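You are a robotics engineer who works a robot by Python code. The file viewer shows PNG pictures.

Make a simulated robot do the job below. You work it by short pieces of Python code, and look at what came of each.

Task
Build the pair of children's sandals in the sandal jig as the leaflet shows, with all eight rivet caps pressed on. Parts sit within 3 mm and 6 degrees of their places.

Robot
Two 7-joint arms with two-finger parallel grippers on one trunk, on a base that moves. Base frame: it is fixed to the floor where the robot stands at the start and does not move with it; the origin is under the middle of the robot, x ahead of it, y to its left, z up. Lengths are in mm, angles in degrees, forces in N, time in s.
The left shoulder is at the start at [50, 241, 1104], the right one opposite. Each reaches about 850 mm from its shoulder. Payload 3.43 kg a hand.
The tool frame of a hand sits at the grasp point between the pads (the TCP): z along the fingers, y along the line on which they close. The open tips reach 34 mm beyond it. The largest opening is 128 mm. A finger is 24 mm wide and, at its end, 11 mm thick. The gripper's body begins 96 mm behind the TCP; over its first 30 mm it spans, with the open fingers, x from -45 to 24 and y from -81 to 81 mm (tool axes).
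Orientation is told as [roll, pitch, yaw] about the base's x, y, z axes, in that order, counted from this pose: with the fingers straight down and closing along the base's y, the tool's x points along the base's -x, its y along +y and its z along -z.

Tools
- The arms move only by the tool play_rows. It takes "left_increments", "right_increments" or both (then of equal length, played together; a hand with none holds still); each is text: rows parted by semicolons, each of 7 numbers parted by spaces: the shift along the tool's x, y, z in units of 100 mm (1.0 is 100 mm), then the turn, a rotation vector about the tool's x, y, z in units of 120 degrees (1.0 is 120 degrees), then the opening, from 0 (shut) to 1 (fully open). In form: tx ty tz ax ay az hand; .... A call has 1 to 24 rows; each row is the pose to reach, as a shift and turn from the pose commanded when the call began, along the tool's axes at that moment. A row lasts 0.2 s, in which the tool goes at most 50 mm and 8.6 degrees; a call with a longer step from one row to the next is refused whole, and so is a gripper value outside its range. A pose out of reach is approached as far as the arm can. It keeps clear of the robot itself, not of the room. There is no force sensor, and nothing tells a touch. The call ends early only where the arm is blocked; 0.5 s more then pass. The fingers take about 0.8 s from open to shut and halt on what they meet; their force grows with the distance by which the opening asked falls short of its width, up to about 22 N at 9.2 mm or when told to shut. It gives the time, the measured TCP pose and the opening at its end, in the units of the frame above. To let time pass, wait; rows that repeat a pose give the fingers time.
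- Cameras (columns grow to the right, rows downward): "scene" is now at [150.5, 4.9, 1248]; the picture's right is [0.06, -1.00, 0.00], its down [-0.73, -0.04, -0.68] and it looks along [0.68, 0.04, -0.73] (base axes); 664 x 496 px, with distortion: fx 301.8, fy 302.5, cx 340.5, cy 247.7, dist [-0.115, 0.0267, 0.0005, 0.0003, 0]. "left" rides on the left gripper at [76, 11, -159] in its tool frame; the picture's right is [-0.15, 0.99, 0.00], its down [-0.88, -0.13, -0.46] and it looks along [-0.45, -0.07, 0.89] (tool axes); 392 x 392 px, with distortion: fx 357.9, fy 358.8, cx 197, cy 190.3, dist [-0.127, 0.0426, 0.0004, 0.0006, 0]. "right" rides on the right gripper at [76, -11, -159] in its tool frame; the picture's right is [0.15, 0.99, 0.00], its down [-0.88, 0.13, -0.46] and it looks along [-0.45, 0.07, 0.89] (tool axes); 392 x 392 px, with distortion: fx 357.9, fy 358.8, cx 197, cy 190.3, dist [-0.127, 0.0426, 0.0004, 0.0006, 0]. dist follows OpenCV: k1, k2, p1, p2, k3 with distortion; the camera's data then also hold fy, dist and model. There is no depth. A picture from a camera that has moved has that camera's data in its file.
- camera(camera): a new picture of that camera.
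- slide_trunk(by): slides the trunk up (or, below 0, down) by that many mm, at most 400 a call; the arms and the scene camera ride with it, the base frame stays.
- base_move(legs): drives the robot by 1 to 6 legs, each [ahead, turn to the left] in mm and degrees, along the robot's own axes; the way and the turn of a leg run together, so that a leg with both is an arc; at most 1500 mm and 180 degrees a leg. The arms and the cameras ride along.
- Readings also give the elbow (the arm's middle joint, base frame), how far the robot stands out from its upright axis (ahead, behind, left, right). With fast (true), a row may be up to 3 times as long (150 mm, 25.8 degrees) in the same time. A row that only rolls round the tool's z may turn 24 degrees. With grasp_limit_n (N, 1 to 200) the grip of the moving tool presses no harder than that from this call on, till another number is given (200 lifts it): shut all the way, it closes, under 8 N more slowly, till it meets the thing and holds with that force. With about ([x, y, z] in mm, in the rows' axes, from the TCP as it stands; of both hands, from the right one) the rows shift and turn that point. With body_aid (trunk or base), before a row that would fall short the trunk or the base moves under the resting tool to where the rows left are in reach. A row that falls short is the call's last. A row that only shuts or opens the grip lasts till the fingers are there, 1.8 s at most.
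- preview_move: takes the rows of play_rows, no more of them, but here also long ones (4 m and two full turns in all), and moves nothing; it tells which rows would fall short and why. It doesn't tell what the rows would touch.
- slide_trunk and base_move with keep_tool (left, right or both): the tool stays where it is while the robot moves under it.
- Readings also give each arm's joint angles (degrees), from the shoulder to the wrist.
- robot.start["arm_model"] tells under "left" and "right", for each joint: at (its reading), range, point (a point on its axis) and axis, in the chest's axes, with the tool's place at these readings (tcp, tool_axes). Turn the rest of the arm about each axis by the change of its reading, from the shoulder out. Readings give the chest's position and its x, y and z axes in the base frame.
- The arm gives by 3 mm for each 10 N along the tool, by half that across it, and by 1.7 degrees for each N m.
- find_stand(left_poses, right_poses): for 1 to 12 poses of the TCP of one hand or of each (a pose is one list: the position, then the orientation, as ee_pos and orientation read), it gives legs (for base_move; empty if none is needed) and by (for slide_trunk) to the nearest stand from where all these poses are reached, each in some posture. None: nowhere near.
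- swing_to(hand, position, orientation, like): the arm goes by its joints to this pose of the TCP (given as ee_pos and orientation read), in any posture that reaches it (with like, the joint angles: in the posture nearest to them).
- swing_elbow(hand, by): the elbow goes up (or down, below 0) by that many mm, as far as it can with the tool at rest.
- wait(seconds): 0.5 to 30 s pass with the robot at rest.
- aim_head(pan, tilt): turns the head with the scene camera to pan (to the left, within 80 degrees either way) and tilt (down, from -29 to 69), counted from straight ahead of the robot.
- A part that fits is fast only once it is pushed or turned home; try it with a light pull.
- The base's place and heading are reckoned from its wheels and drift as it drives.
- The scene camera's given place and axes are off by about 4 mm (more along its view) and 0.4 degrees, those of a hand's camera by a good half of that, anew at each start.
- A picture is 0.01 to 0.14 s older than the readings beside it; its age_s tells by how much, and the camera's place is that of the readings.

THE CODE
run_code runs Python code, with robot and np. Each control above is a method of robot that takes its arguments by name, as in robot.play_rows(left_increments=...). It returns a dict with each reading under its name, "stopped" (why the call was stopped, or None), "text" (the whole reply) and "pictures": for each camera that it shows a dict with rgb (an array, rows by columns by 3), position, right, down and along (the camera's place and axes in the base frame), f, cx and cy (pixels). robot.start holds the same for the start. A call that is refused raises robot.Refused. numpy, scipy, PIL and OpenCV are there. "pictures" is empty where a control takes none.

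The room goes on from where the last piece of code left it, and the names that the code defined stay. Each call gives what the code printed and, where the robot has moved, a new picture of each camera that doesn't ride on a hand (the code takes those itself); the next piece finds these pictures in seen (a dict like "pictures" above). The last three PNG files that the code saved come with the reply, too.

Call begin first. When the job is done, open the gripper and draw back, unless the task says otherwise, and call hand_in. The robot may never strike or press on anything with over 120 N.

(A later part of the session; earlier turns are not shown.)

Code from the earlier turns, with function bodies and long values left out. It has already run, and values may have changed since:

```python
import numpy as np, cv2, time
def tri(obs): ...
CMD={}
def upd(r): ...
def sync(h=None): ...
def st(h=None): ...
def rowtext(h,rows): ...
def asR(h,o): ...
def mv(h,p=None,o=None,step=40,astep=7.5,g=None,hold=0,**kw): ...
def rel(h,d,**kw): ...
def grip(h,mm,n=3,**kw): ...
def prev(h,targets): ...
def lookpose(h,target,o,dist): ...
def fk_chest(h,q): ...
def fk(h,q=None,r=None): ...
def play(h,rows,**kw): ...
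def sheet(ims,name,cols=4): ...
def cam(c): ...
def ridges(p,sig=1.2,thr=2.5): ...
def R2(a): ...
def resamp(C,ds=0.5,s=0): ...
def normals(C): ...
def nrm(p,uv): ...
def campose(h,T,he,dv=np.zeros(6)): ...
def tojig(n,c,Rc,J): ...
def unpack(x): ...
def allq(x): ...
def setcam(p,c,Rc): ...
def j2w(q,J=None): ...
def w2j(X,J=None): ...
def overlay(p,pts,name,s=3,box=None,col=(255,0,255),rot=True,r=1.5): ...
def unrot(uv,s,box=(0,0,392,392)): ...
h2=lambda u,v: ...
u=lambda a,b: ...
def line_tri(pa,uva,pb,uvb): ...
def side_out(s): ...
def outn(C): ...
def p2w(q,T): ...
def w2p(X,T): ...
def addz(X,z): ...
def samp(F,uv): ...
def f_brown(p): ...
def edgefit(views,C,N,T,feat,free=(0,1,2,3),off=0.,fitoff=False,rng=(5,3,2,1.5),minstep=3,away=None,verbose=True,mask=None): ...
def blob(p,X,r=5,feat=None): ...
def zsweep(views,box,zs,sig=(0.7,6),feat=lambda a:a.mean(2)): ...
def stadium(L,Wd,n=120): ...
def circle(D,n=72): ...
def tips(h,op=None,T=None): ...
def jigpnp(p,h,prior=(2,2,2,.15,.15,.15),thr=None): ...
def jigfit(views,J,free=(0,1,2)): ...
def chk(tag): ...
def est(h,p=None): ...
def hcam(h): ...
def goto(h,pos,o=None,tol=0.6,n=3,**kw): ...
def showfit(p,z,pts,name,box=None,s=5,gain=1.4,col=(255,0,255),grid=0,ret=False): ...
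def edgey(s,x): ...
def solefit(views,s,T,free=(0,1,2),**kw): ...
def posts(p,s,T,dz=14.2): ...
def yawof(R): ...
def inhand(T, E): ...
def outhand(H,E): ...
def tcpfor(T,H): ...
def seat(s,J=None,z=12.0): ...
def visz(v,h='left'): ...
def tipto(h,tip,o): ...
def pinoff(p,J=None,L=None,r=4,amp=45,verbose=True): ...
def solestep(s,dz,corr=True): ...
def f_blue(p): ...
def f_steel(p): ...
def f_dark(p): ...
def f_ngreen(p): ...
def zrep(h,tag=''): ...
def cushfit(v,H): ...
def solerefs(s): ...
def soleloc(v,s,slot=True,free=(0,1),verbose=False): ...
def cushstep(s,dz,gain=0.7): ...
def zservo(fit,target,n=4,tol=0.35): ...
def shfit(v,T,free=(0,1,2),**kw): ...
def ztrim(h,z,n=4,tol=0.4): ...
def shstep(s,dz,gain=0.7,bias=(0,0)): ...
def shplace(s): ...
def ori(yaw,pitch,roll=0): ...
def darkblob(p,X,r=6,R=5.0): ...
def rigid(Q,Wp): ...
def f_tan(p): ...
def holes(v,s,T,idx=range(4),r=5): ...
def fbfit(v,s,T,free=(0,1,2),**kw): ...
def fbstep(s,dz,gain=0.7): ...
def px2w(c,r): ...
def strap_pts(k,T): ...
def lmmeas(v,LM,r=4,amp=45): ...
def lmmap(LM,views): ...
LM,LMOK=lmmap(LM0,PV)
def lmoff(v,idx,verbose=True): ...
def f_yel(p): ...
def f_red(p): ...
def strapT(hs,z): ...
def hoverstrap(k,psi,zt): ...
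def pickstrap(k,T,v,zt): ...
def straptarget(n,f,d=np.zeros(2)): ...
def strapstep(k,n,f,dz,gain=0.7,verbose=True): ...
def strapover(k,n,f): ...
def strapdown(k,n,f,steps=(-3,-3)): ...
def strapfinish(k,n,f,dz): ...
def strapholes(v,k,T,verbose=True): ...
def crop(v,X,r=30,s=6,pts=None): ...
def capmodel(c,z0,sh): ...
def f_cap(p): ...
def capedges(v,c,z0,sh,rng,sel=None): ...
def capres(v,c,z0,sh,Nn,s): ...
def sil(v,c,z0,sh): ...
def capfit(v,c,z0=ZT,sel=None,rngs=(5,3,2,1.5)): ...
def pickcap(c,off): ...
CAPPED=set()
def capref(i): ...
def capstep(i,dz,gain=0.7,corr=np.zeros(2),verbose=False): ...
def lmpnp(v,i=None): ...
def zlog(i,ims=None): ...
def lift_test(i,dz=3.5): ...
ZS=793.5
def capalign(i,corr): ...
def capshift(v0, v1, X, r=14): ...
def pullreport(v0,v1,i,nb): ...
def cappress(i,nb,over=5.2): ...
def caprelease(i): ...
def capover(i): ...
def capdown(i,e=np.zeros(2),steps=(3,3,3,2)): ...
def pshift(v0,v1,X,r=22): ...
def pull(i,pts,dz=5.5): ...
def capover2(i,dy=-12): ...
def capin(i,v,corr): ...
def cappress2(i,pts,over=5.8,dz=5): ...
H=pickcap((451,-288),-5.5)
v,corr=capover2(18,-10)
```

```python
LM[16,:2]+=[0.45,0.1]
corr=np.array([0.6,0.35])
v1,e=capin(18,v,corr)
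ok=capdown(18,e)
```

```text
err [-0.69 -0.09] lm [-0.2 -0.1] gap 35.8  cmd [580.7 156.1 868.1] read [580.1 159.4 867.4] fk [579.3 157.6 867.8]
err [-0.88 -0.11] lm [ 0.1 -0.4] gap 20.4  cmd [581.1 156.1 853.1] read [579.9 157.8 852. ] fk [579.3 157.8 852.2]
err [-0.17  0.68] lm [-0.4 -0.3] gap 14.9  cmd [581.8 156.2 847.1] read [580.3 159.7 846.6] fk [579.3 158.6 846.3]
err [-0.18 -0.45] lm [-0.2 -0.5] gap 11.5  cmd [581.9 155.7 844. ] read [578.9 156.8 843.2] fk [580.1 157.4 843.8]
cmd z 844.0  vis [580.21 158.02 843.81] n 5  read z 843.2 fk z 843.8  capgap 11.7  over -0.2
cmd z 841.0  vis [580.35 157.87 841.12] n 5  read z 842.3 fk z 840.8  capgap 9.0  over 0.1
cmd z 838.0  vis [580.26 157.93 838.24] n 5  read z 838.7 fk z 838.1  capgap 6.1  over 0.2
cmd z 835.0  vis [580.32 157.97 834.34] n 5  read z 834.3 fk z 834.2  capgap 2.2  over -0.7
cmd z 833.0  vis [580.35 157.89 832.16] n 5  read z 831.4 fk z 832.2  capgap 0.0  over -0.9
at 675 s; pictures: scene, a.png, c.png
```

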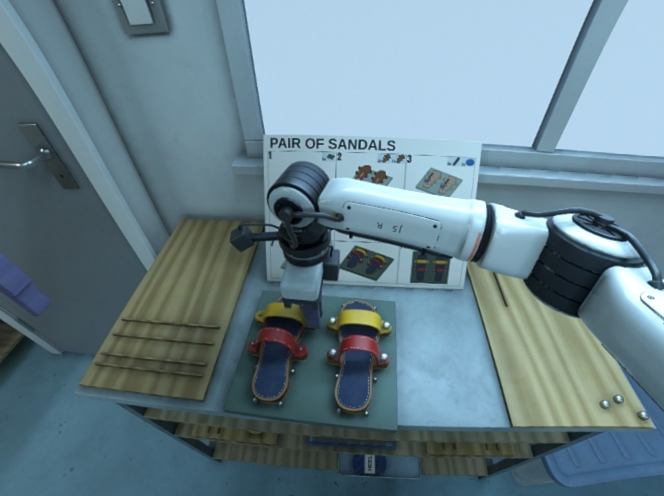

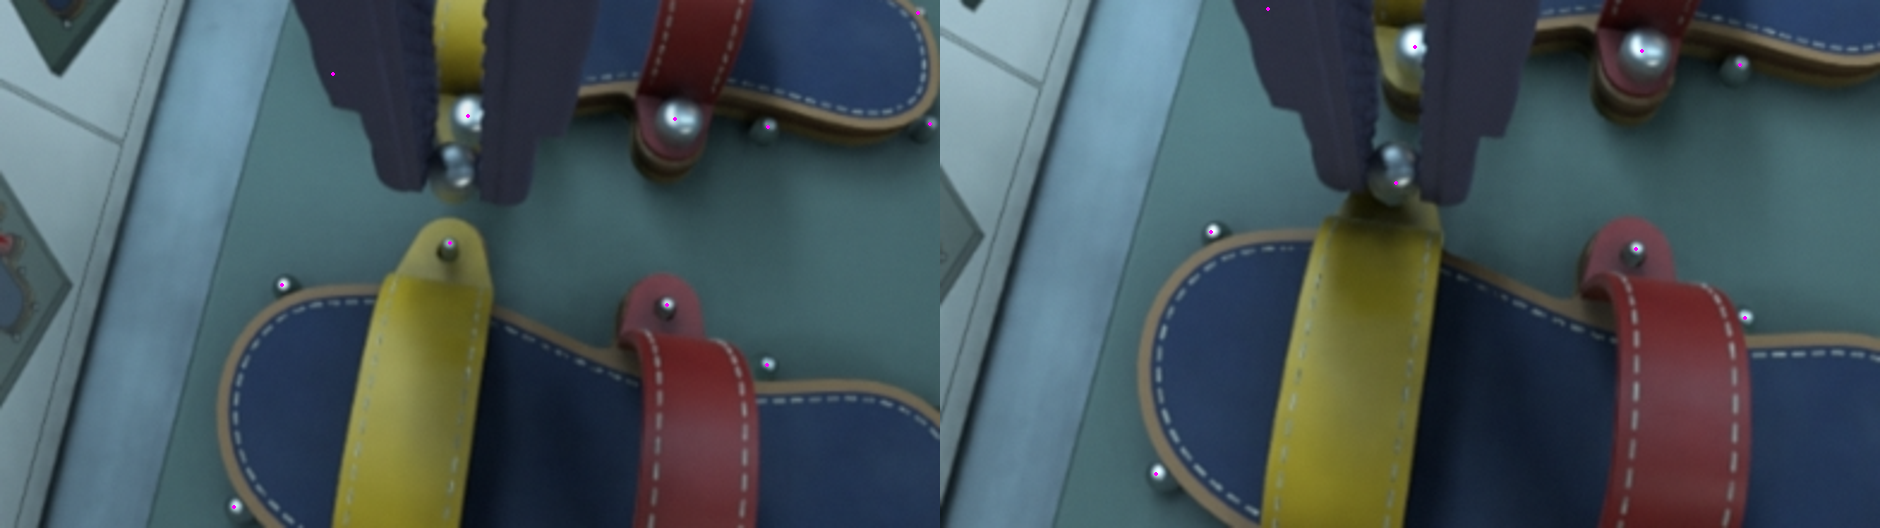

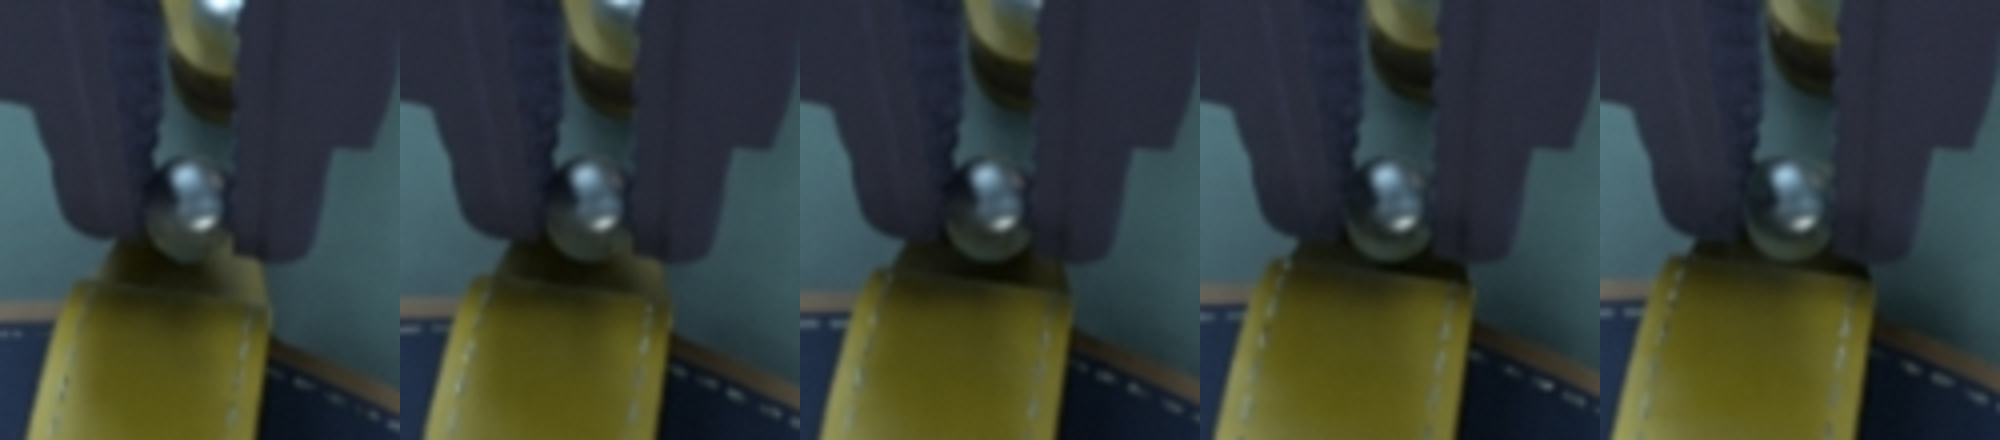

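```python
v0,v1=cappress2(18,dict(cap=np.r_[LM[18,:2],800],tab16=np.r_[LM[16,:2],797],toe=[630,185,790],cap12=np.r_[LM[12,:2],800],pin4=LM[4]),dz=4.2)
```

```text
cmd z 833.0  vis [580.35 157.89 832.15] n 5  read z 831.4 fk z 832.2  capgap 0.0  over -0.9
cmd z 831.0  vis [580.32 158.   832.01] n 5  read z 831.3 fk z 832.4  capgap -0.1  over 1.0
cmd z 827.2  vis [580.31 157.95 832.  ] n 5  read z 831.3 fk z 831.9  capgap -0.1  over 4.8
cmd z 832.6  vis [580.42 157.52 832.8 ] n 5  read z 832.1 fk z 833.8  capgap 0.7  over 0.2
read rise 4.2
cap ([0.0, 0.0], 1.0)
tab16 ([0.2, -0.2], 0.96)
toe ([-1.2, -0.2], 0.95)
cap12 ([1.0, -2.0], 1.0)
pin4 ([1.6, -2.0], 0.99)
cmd z 832.3  vis [580.78 157.46 832.72] n 5  read z 833.1 fk z 833.7  capgap 0.6  over 0.5
at 679 s; pictures: scene, b.png, a.png
```

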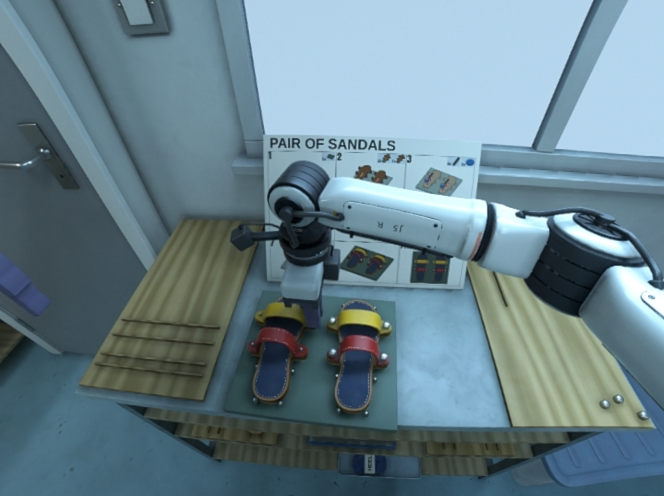

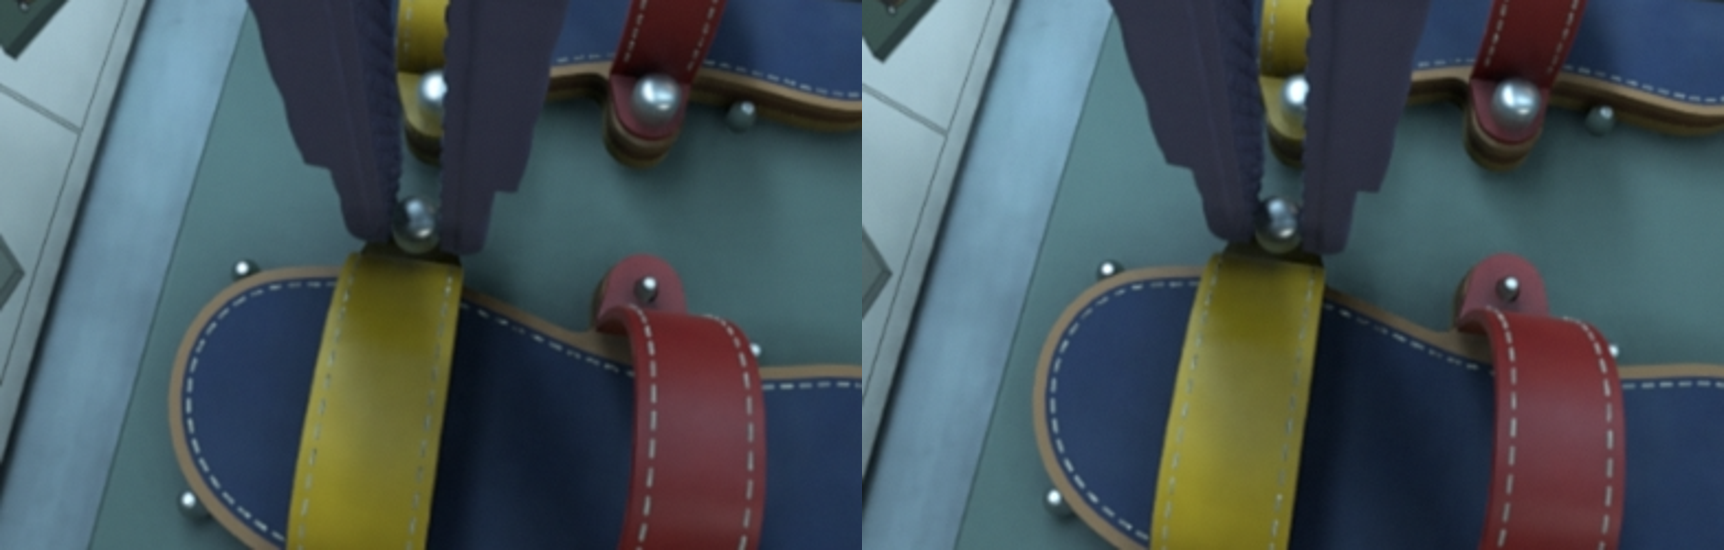

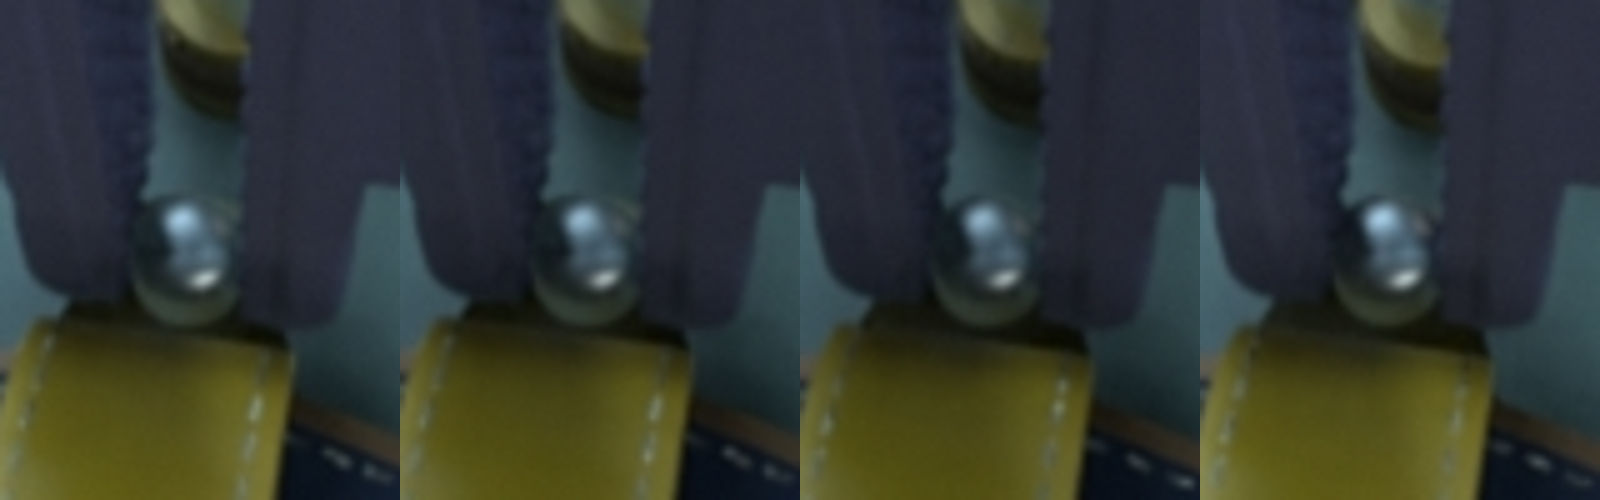

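```python
v=caprelease(18); overlay(v,LM,'a.png',3,(0,0,392,250))
rel('right',[0,0,35],step=20)
print(prev('right',[([458,-399,895],[0,0,-90]),([458,-399,805],[0,0,-90])]))
H=pickcap((458,-394),-5.5); print(H)
```

```text
lm [(1, -0.3, -0.0), (2, -0.0, -0.7), (3, -0.5, -0.1), (4, -0.6, -0.4), (5, -0.5, -0.3), (6, -1.0, -0.9), (16, -0.1, -0.7)]
every row is in reach
cap [ 459.69 -393.37] 0.11 48
before [ -5.44  -0.16  -0.06 -39.61] 0.11 29  cmd [ 460.1 -400.6  806.3] read [ 460.3 -399.1  805.1] fk [ 460.1 -399.7  805.9]
open 12.1
closed [ -5.45   0.28  -0.03 -39.65] 0.04 12
lifted [ -5.28   0.22  -0.02 -39.61] 0.17 21
[ -5.44440566   0.2         -0.05744684 -39.60550075]
at 692 s; pictures: scene, a.png, b.png
```

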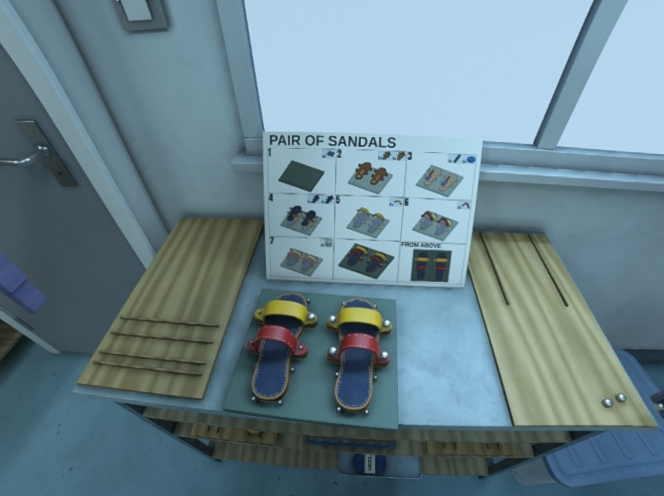

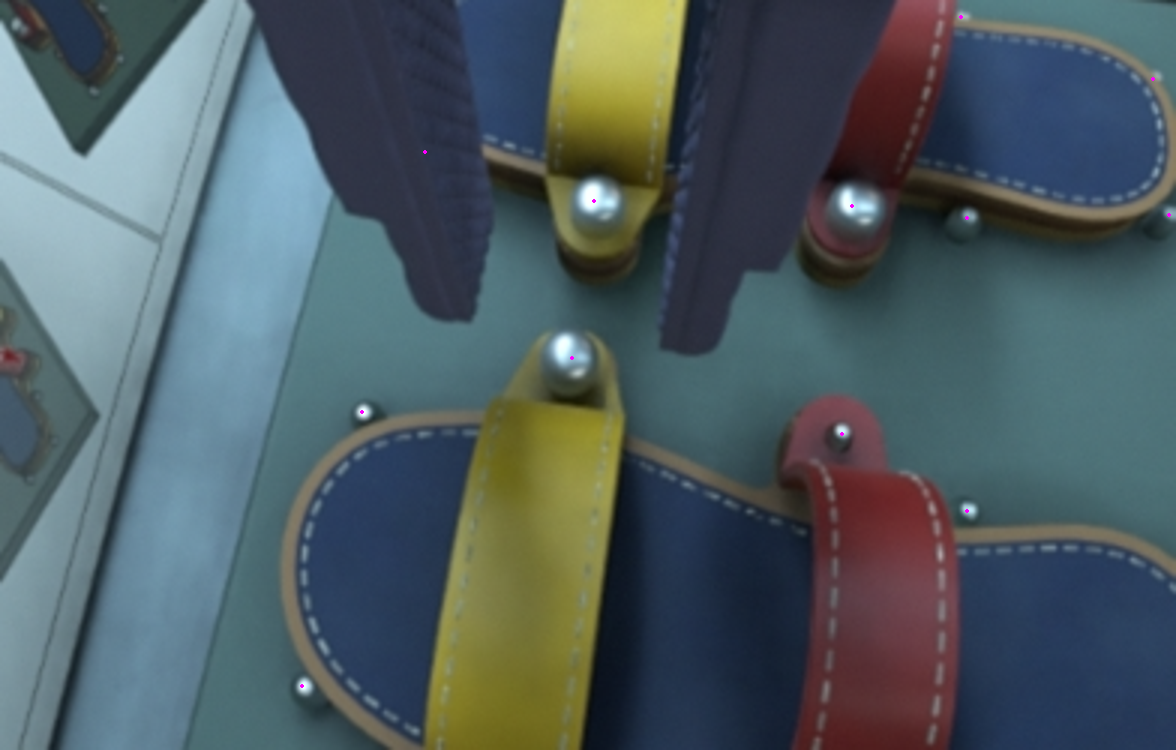

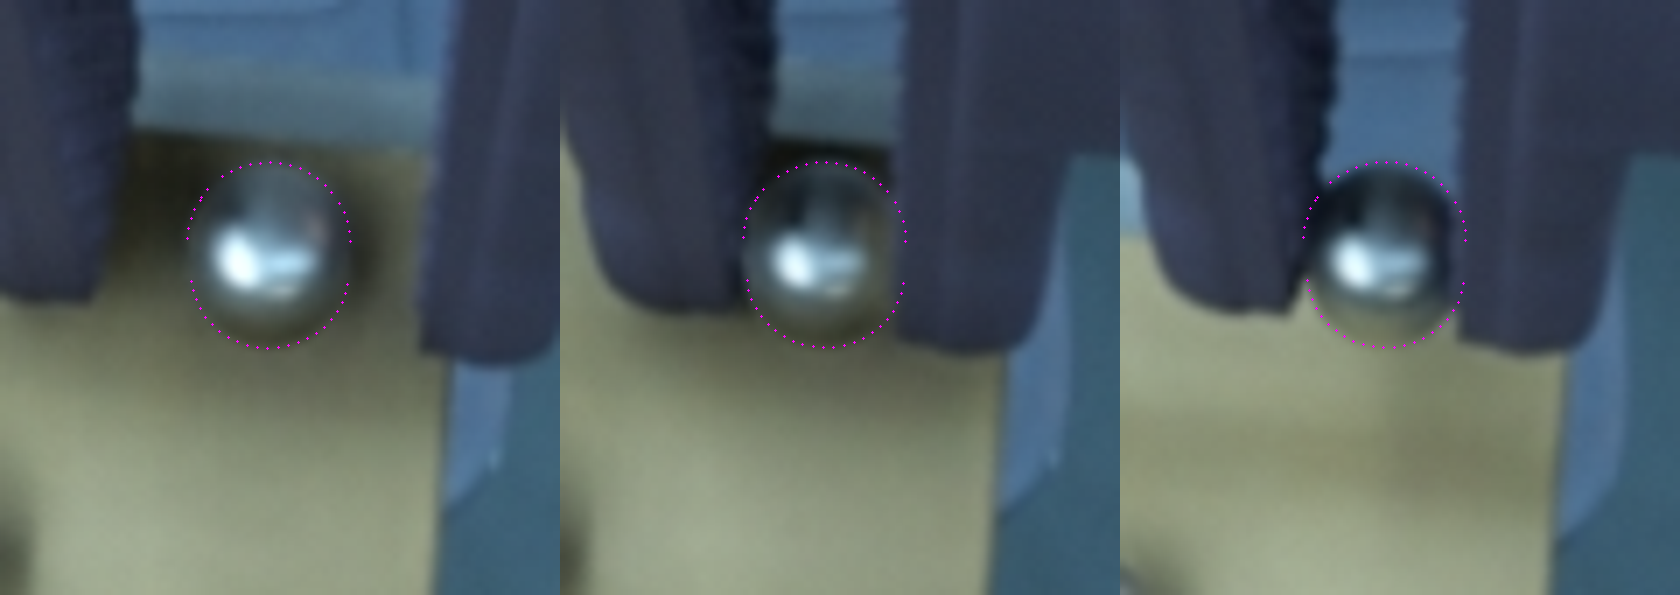

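```python
H[0]=-5.42; H[1]=0.2
v,corr=capover2(16,-10); overlay(v,LM,'a.png',3,(0,0,392,280))
```

```text
lm [(0, 0.1, -0.7), (1, 0.2, -0.4), (2, 1.1, -2.3), (3, 0.1, -0.3), (4, -0.7, -0.5), (5, -0.1, -0.3), (8, -0.6, -0.4), (10, -0.6, -0.8)]
post [ 0.14 -0.76] landmarks [-0.24 -0.51]
corr [ 0.38 -0.25]
at 698 s; pictures: scene, a.png
```

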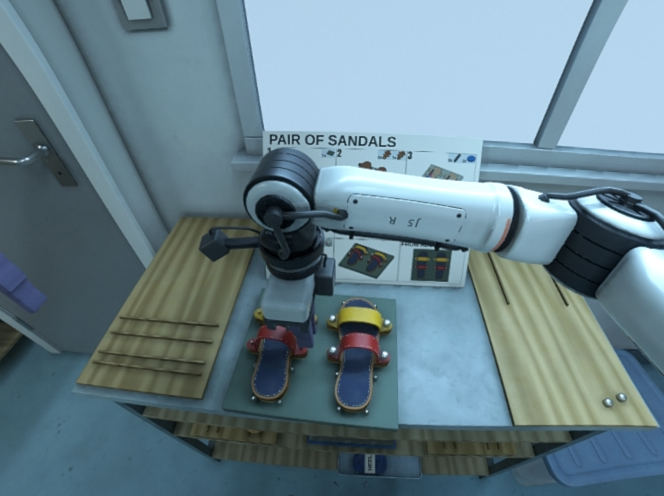

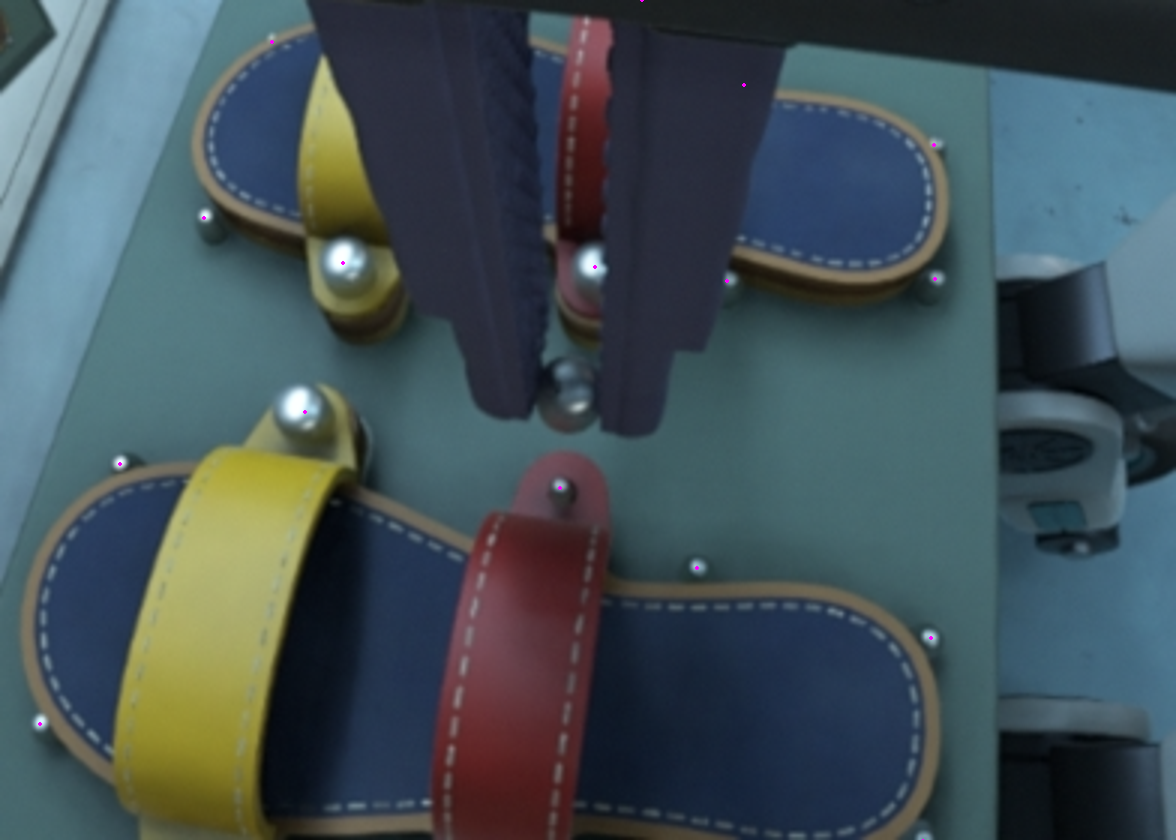

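```python
dd=lmmeas(v,LM[[1,5,8,9]],amp=20); print(dd)
if np.isfinite(dd).all(): LM[9,:2]+=dd[3]-dd[:3].mean(0); LMOK[9]=True
corr=np.array([0.3,-0.35])
v1,e=capin(16,v,corr)
ok=capdown(16,e)
```

```text
[[ 0.17179166 -0.44718593]
 [-0.12164828 -0.33244518]
 [-0.60899517 -0.4212105 ]
 [ 0.07724576 -0.28591447]]
err [ 0.28 -0.09] lm [0.2 0.5] gap 36.1  cmd [521.6 165.7 869.1] read [520.9 166.9 868.7] fk [521.5 166.5 869.1]
err [0.4  0.64] lm [ 0.3 -0. ] gap 20.7  cmd [521.4 165.7 854.1] read [521.5 166.8 853.9] fk [521.4 167.2 854. ]
err [-0.75  0.2 ] lm [0.4 0.6] gap 15.2  cmd [521.1 165.3 848.1] read [520.8 168.  847.9] fk [520.4 166.8 848.4]
err [-0.65  0.39] lm [ 0.4 -0.1] gap 12.0  cmd [521.6 165.2 844.7] read [519.7 166.7 845.5] fk [520.8 166.7 844.9]
err [-0.77  0.42] lm [ 0.4 -0.2] gap 11.9  cmd [522.  165.  844.7] read [519.5 166.7 845.4] fk [520.8 166.7 844.9]
err [-0.27  0.48] lm [ 0.3 -0. ] gap 11.9  cmd [522.3 164.7 844.7] read [520.  166.8 845.4] fk [521.1 167.1 844.8]
cmd z 844.7  vis [520.46 166.72 844.68] n 7  read z 845.4 fk z 844.8  capgap 11.6  over -0.0
cmd z 841.7  vis [520.76 166.35 840.96] n 7  read z 840.5 fk z 841.2  capgap 7.9  over -0.7
cmd z 838.7  vis [520.74 166.41 838.68] n 7  read z 839.7 fk z 838.8  capgap 5.6  over -0.0
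cmd z 835.7  vis [520.77 165.36 835.13] n 7  read z 834.8 fk z 835.4  capgap 2.0  over -0.6
cmd z 833.7  vis [520.5  165.55 833.47] n 7  read z 834.1 fk z 833.0  capgap 0.4  over -0.2
at 705 s; pictures: scene, a.png, c.png
```

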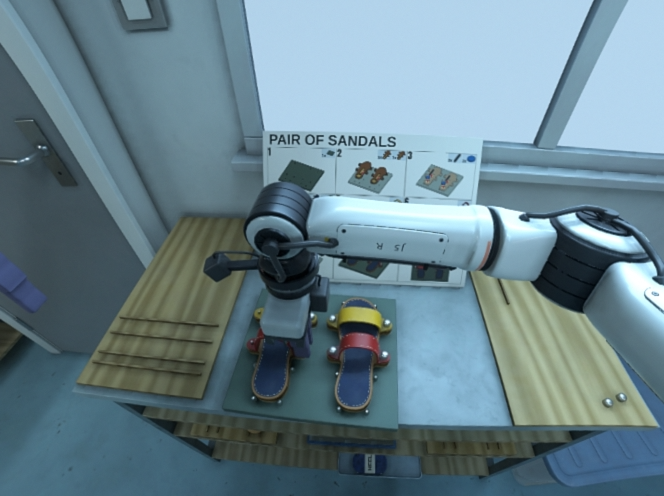

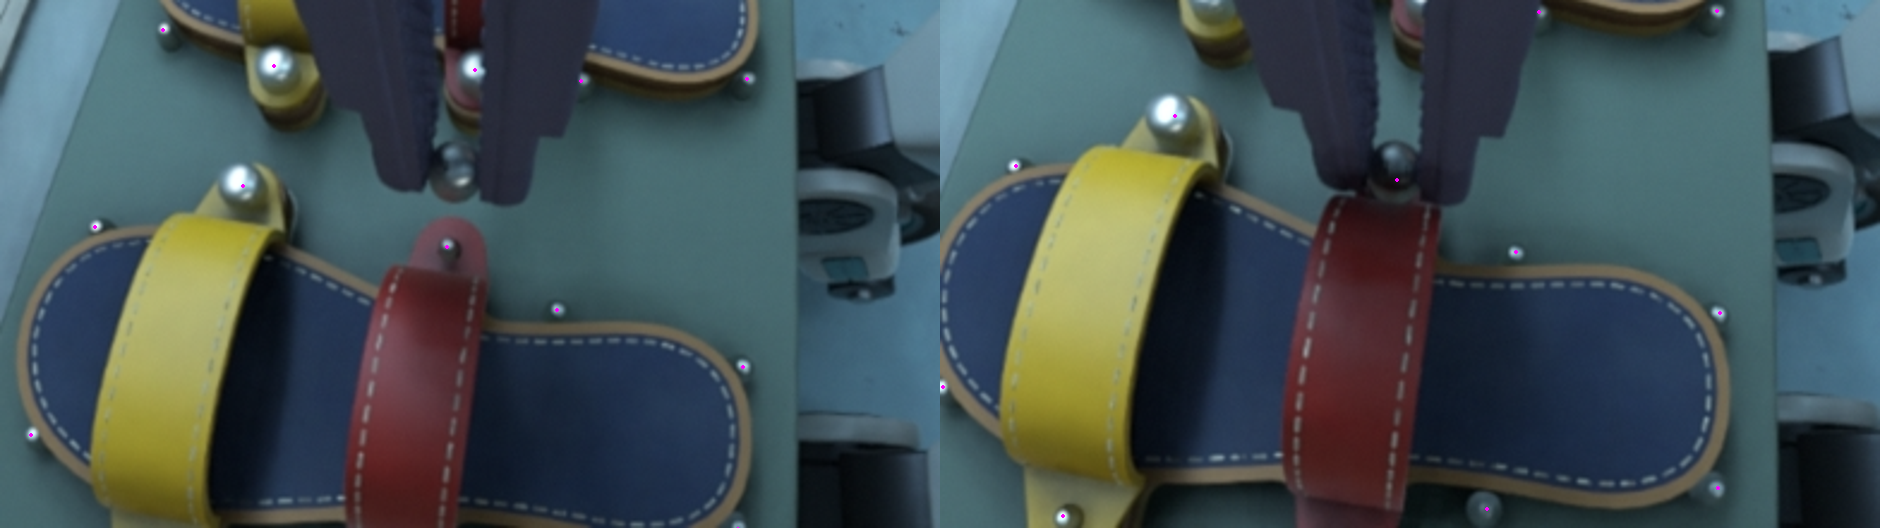

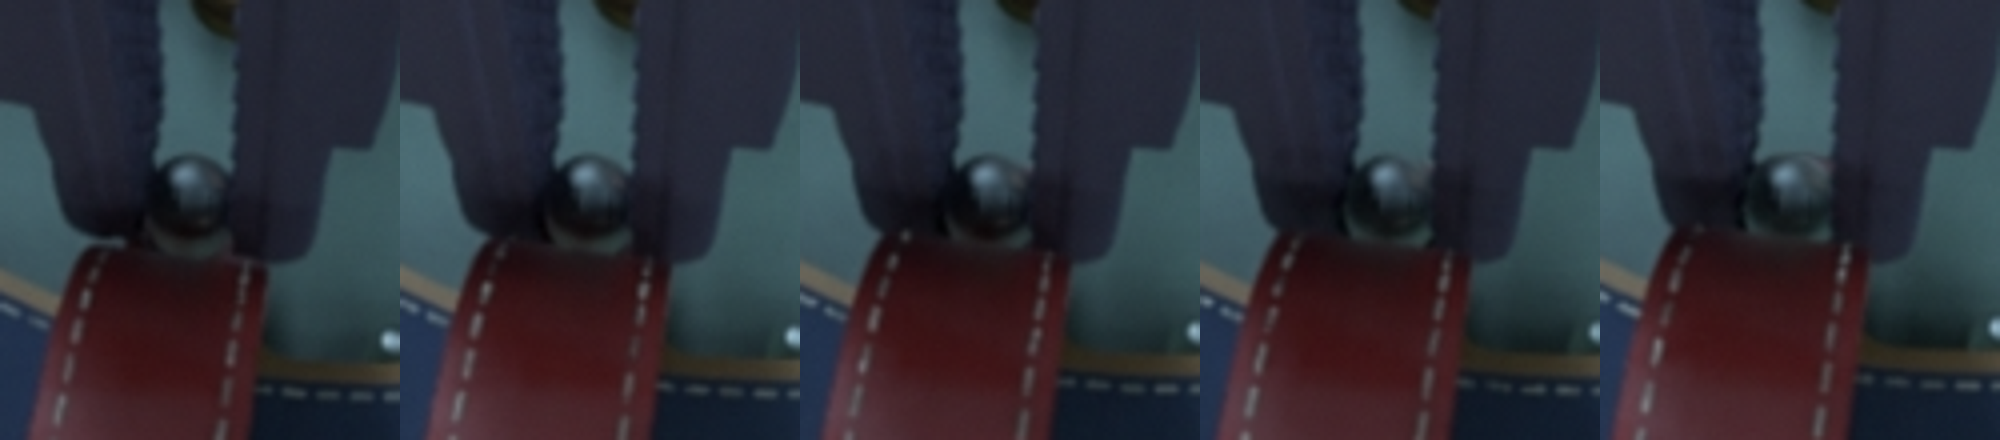

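```python
v0,v1=cappress2(16,dict(cap=np.r_[LM[16,:2],800],cap18=np.r_[LM[18,:2],800],heel=[455,185,790],cap14=np.r_[LM[14,:2],800],pin8=LM[8]),dz=4.2,over=5.5)
```

```text
cmd z 833.7  vis [520.5  165.54 833.45] n 7  read z 834.1 fk z 833.0  capgap 0.3  over -0.2
cmd z 831.4  vis [520.51 165.61 832.69] n 7  read z 832.5 fk z 832.1  capgap -0.4  over 1.3
cmd z 827.9  vis [520.75 165.8  832.53] n 7  read z 832.4 fk z 831.9  capgap -0.6  over 4.7
cmd z 832.5  vis [520.61 165.22 833.31] n 7  read z 833.0 fk z 832.8  capgap 0.2  over 0.8
read rise 3.7
cap ([0.2, 0.0], 0.98)
cap18 ([-0.6, 0.2], 1.0)
heel ([-0.2, -0.2], 0.99)
cap14 ([-1.4, -1.4], 1.0)
pin8 ([1.8, -2.0], 0.99)
cmd z 832.2  vis [520.31 165.93 833.31] n 7  read z 833.4 fk z 833.0  capgap 0.2  over 1.1
at 709 s; pictures: scene, b.png, a.png
```

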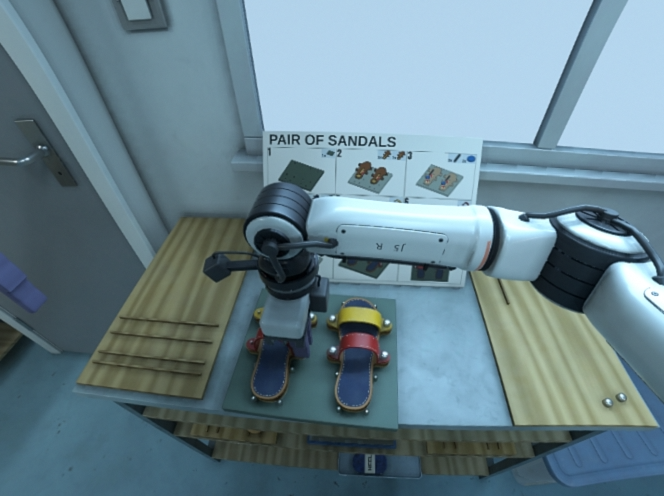

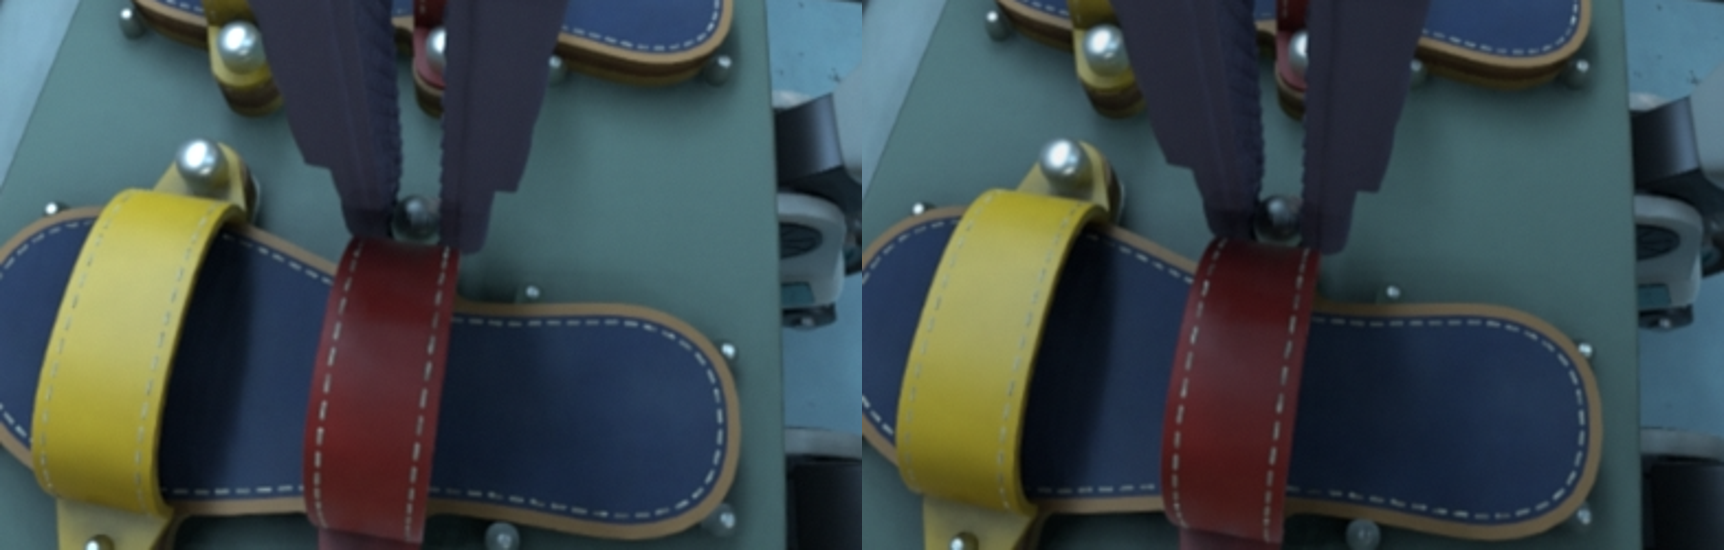

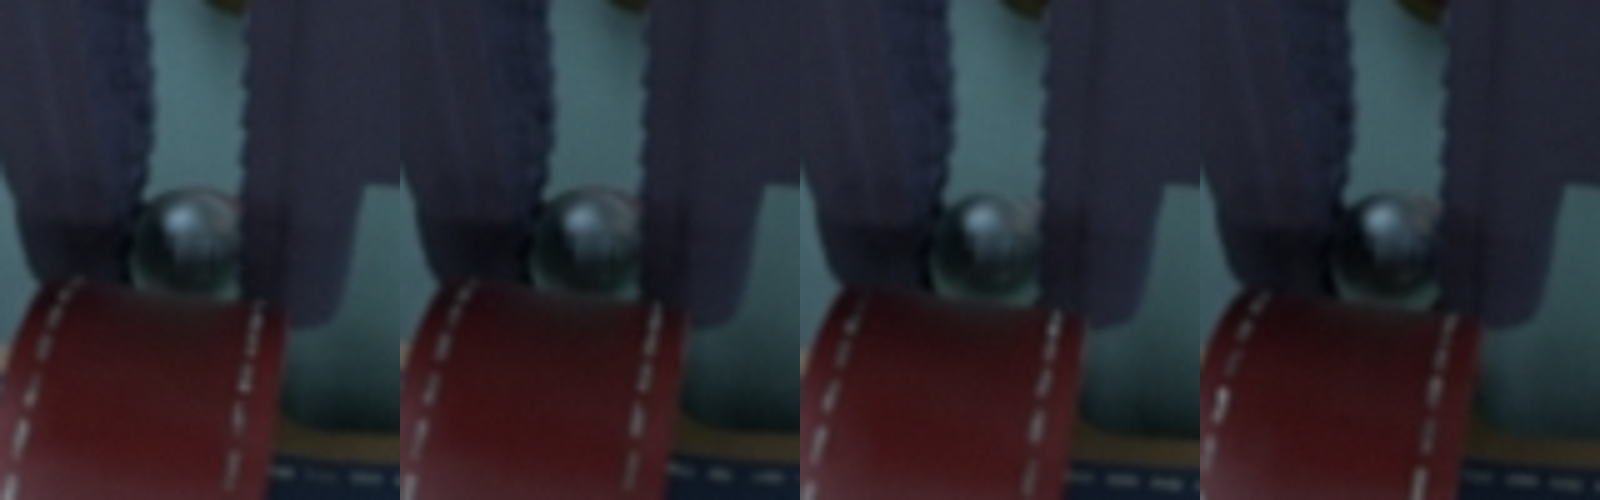

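```python
v=caprelease(16); overlay(v,LM,'a.png',3,(0,0,392,250))
rel('right',[0,0,40],step=20)
for i in (19,17):
    print(prev('right',[(np.r_[LM[i,:2]+[0,5],905],[0,0,-90]),(np.r_[LM[i,:2]+[0,5],826],[0,0,-90])]))
P=[[580,266,905,0,0,-90],[580,266,826,0,0,-90],[520,262,826,0,0,-90],[483,-361,804,0,0,-90],[474,-331,804,0,0,-90]]
r=robot.find_stand(right_poses=P); print(r['text'])
r=robot.find_stand(right_poses=[[580,300,905,0,0,-90],[580,300,826,0,0,-90]]+P[2:]); print(r['text'])
r=robot.wait(seconds=0.5); upd(r); print(r['text'])
```

```text
lm [(0, 0.4, -0.2), (1, 0.4, 0.1), (3, 0.3, 0.3), (5, -0.0, 0.2), (8, -0.2, -0.1), (9, -0.0, -0.0), (10, -0.3, -0.6), (11, 0.0, 0.1), (19, 0.1, 0.8)]
right hand would fall short: row 1, 2 (row 1: the arm would meet the robot's body; short by 22.0 mm and 0.0 degrees; no clear posture reaches the last pose from here; it does with the tool turned by [15.0, 0.0, 0.0] degrees about the base axes; with body_aid the robot looks for a place from which the rows are in reach)
right hand would fall short: row 1, 2 (row 1: the arm would meet the robot's body; short by 6.0 mm and 0.0 degrees; no clear posture reaches the last pose from here; it does with the tool turned by [11.0, 11.0, 0.0] degrees about the base axes; with body_aid the robot looks for a place from which the rows are in reach)
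legs: [[0.0, -90.0], [-150.0, 0.0], [0.0, 90.0]]
by: 0.0
legs: [[0.0, -90.0], [-150.0, 0.0], [0.0, 105.0]]
by: 0.0
t: 713.4
left_ee_pos: [449.8, 558.4, 1000.3]
left_orientation: [0.0, 0.0, 0.0]
left_opening: 128.0
left_joint angles: [103.4, 90.3, -81.7, 109.6, 97.6, -110.5, 17.8]
left_elbow: [178.3, 621.3, 1129.8]
right_ee_pos: [521.0, 166.0, 908.1]
right_orientation: [-0.2, 0.2, -89.9]
right_opening: 33.9
right_joint angles: [85.7, -0.2, -81.2, 89.0, -94.4, 98.6, 1.3]
right_elbow: [506.5, -133.1, 1101.5]
trunk travel left (down, up): [-294.0, 107.0]
robot x, y, heading: [135.4, 68.6, 3.0]
stands out: [453.0, 280.0, 608.0, 292.0]
chest position: [138.6, 71.6, 1122.2]
chest axes: [[0.9987, 0.0508, 0.0], [-0.0508, 0.9987, 0.0], [0.0, 0.0, 1.0]]
head pan, tilt: [3.0, 45.0]
at 713 s; pictures: scene, a.png
```

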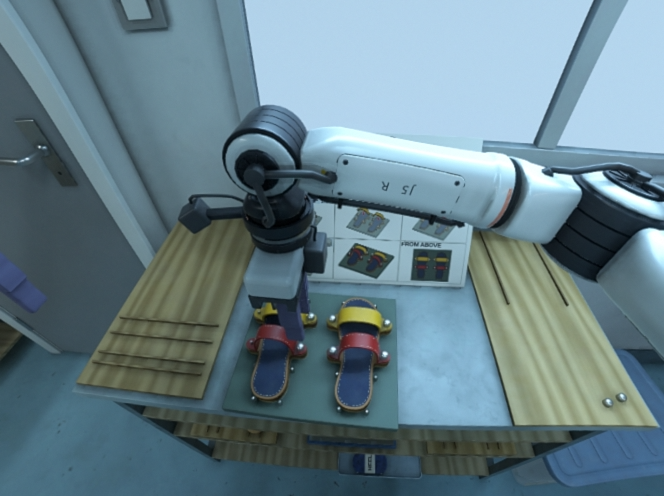

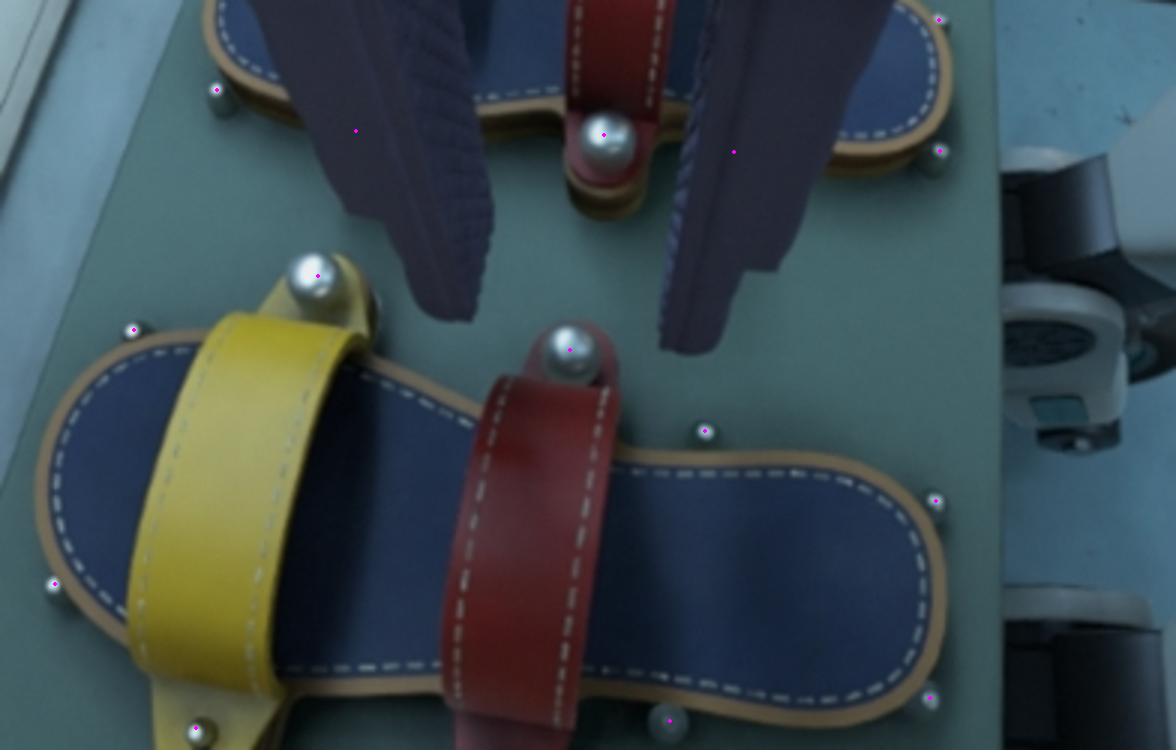

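```python
mv('right',[520,140,930],[0,0,-90],step=25,hold=1)
s0=cam('scene')
r=robot.base_move(legs=[[0,10]]); upd(r); sync(); print(r['text'], r['stopped'])
for i in (19,17):
    print(prev('right',[(np.r_[LM[i,:2]+[0,5],905],[0,0,-90]),(np.r_[LM[i,:2]+[0,5],826],[0,0,-90])]))
print(prev('right',[([478,-340,895],[0,0,-90]),([483,-361,804],[0,0,-90])]))
```

```text
t: 715.7
left_ee_pos: [362.1, 605.7, 1000.3]
left_orientation: [0.0, 0.0, 9.9]
left_opening: 128.0
left_joint angles: [103.3, 90.4, -81.7, 109.7, 97.5, -110.3, 17.8]
left_elbow: [81.2, 625.3, 1129.6]
right_ee_pos: [500.8, 205.8, 927.7]
right_orientation: [-0.1, 0.2, -80.2]
right_opening: 33.9
right_joint angles: [89.1, 4.5, -81.6, 93.9, -90.3, 98.3, 2.1]
right_elbow: [543.1, -88.8, 1121.2]
trunk travel left (down, up): [-294.0, 107.0]
robot x, y, heading: [138.8, 68.5, 12.8]
stands out: [450.0, 280.0, 608.0, 301.0]
chest position: [138.2, 71.7, 1123.6]
chest axes: [[0.9754, 0.2203, 0.0], [-0.2203, 0.9754, -0.0001], [-0.0001, 0.0001, 1.0]]
head pan, tilt: [3.0, 45.0] None
every row is in reach
every row is in reach
every row is in reach
at 716 s; pictures: scene
```

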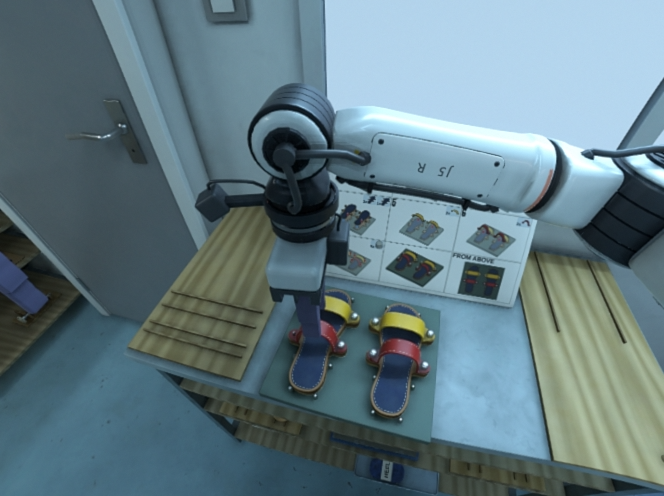

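```python
views=[]
for p in ([520,215,905],[575,240,905],[540,255,890]):
    mv('right',p,[0,0,-90],step=25,g=60/128,hold=2); v=hcam('right'); views.append(v)
    d=lmmeas(v,LM,r=6); print([(i,*x.round(1).tolist()) for i,x in enumerate(d) if np.isfinite(x[0]) and i not in CAPPED])
sheet([overlay(q,LM,None,1.7,(0,0,392,392)) for q in views],'a.png',3)
```

```text
[(1, -0.2, 1.2), (2, -4.2, 10.9), (3, -0.5, 1.2), (4, -0.5, 1.7), (5, -0.3, 1.1), (7, -0.5, 1.0), (9, -0.2, 0.9), (11, -0.3, 0.8), (17, -0.5, 1.7), (19, -0.4, 1.8)]
[(0, 0.2, 0.9), (1, 0.1, 0.7), (3, -0.0, 0.6), (5, 0.4, 0.7), (7, 0.1, 0.6), (8, 0.1, 0.9), (9, 0.5, 0.6), (11, 0.5, 0.6), (17, 0.3, 1.3), (19, 0.2, 1.3)]
[(0, 0.3, 1.8), (3, -0.0, 0.3), (4, -1.0, 4.9), (7, 0.1, 0.1), (9, 0.1, 0.1), (11, 0.1, 0.2), (17, 0.1, 1.1), (19, 0.1, 1.1)]
at 719 s; pictures: scene, a.png
```

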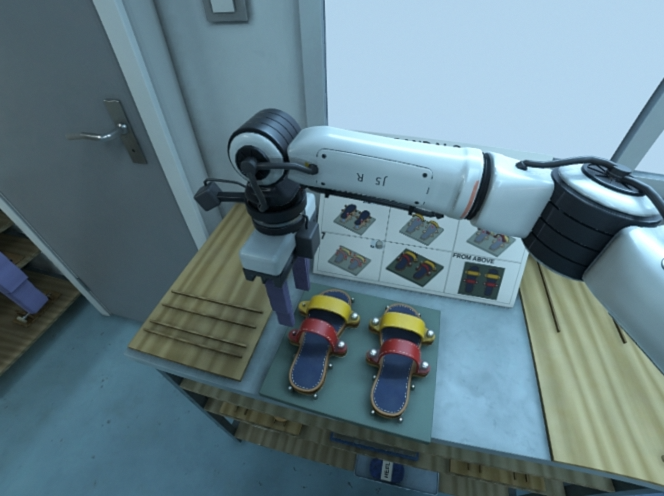

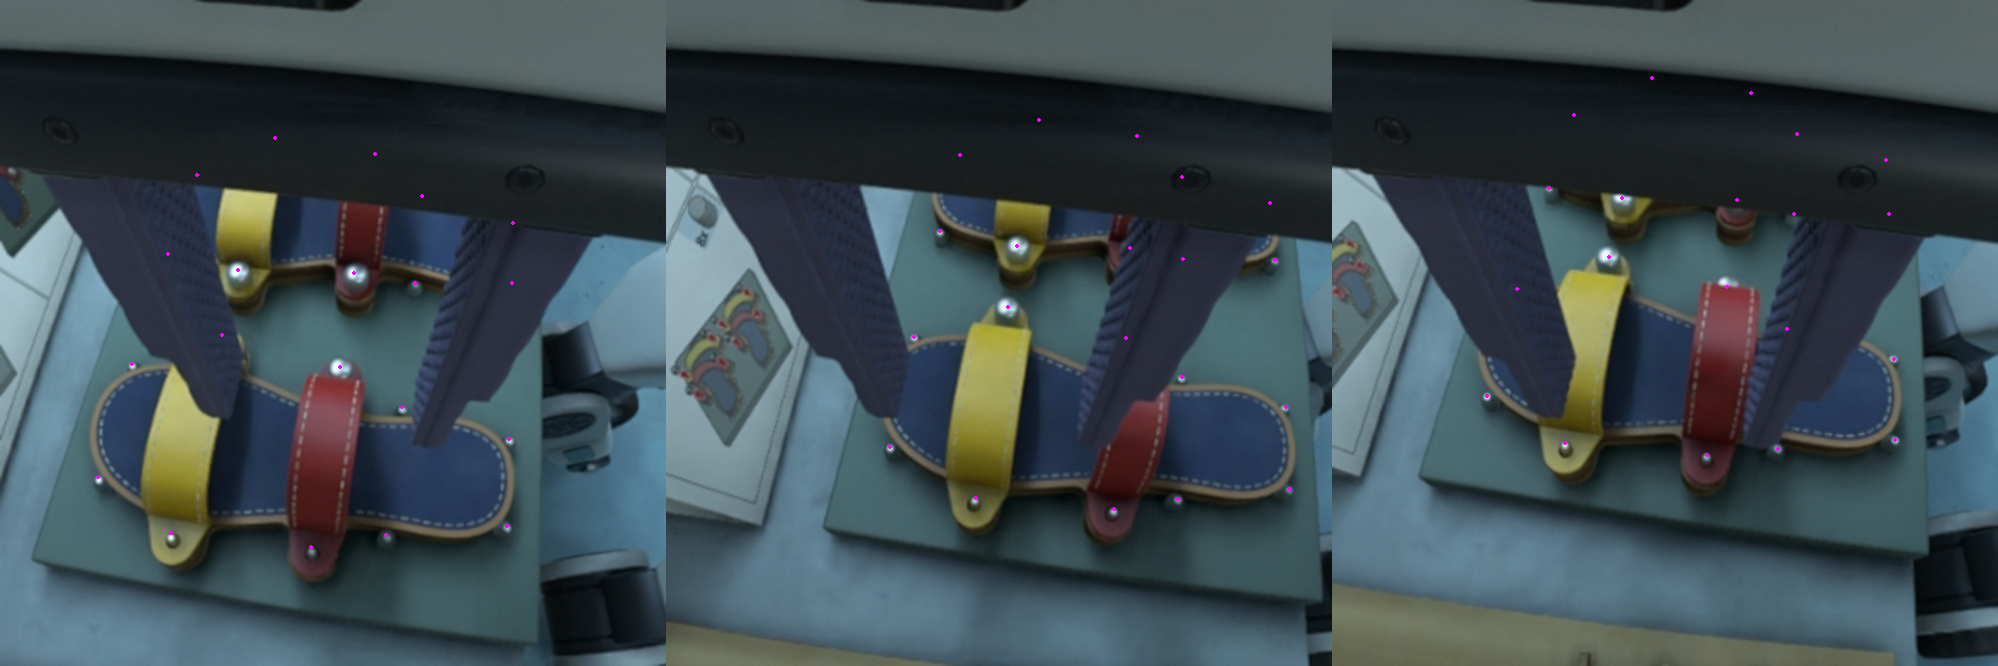

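```python
LM[17,:2]+=[0,0.75]; LM[19,:2]+=[0,0.75]
mv('right',[540,255,910],step=20,g=30/128)
mv('right',[500,0,910],step=45)
H=pickcap((474,-337),5.5); print(H)
```

```text
cap [ 473.68 -334.91] 0.18 41
before [  6.14  -0.34  -0.02 -39.93] 0.09 16  cmd [ 471.4 -328.6  804.4] read [ 473.6 -329.   807.4] fk [ 474.6 -329.3  807.6]
open 11.8
closed [  6.08  -0.02  -0.02 -39.85] 0.11 11
lifted [  6.55  -0.3   -0.1  -39.93] 0.18 22
[  6.14487011   0.2         -0.0244131  -39.93330077]
at 731 s; pictures: scene, b.png
```

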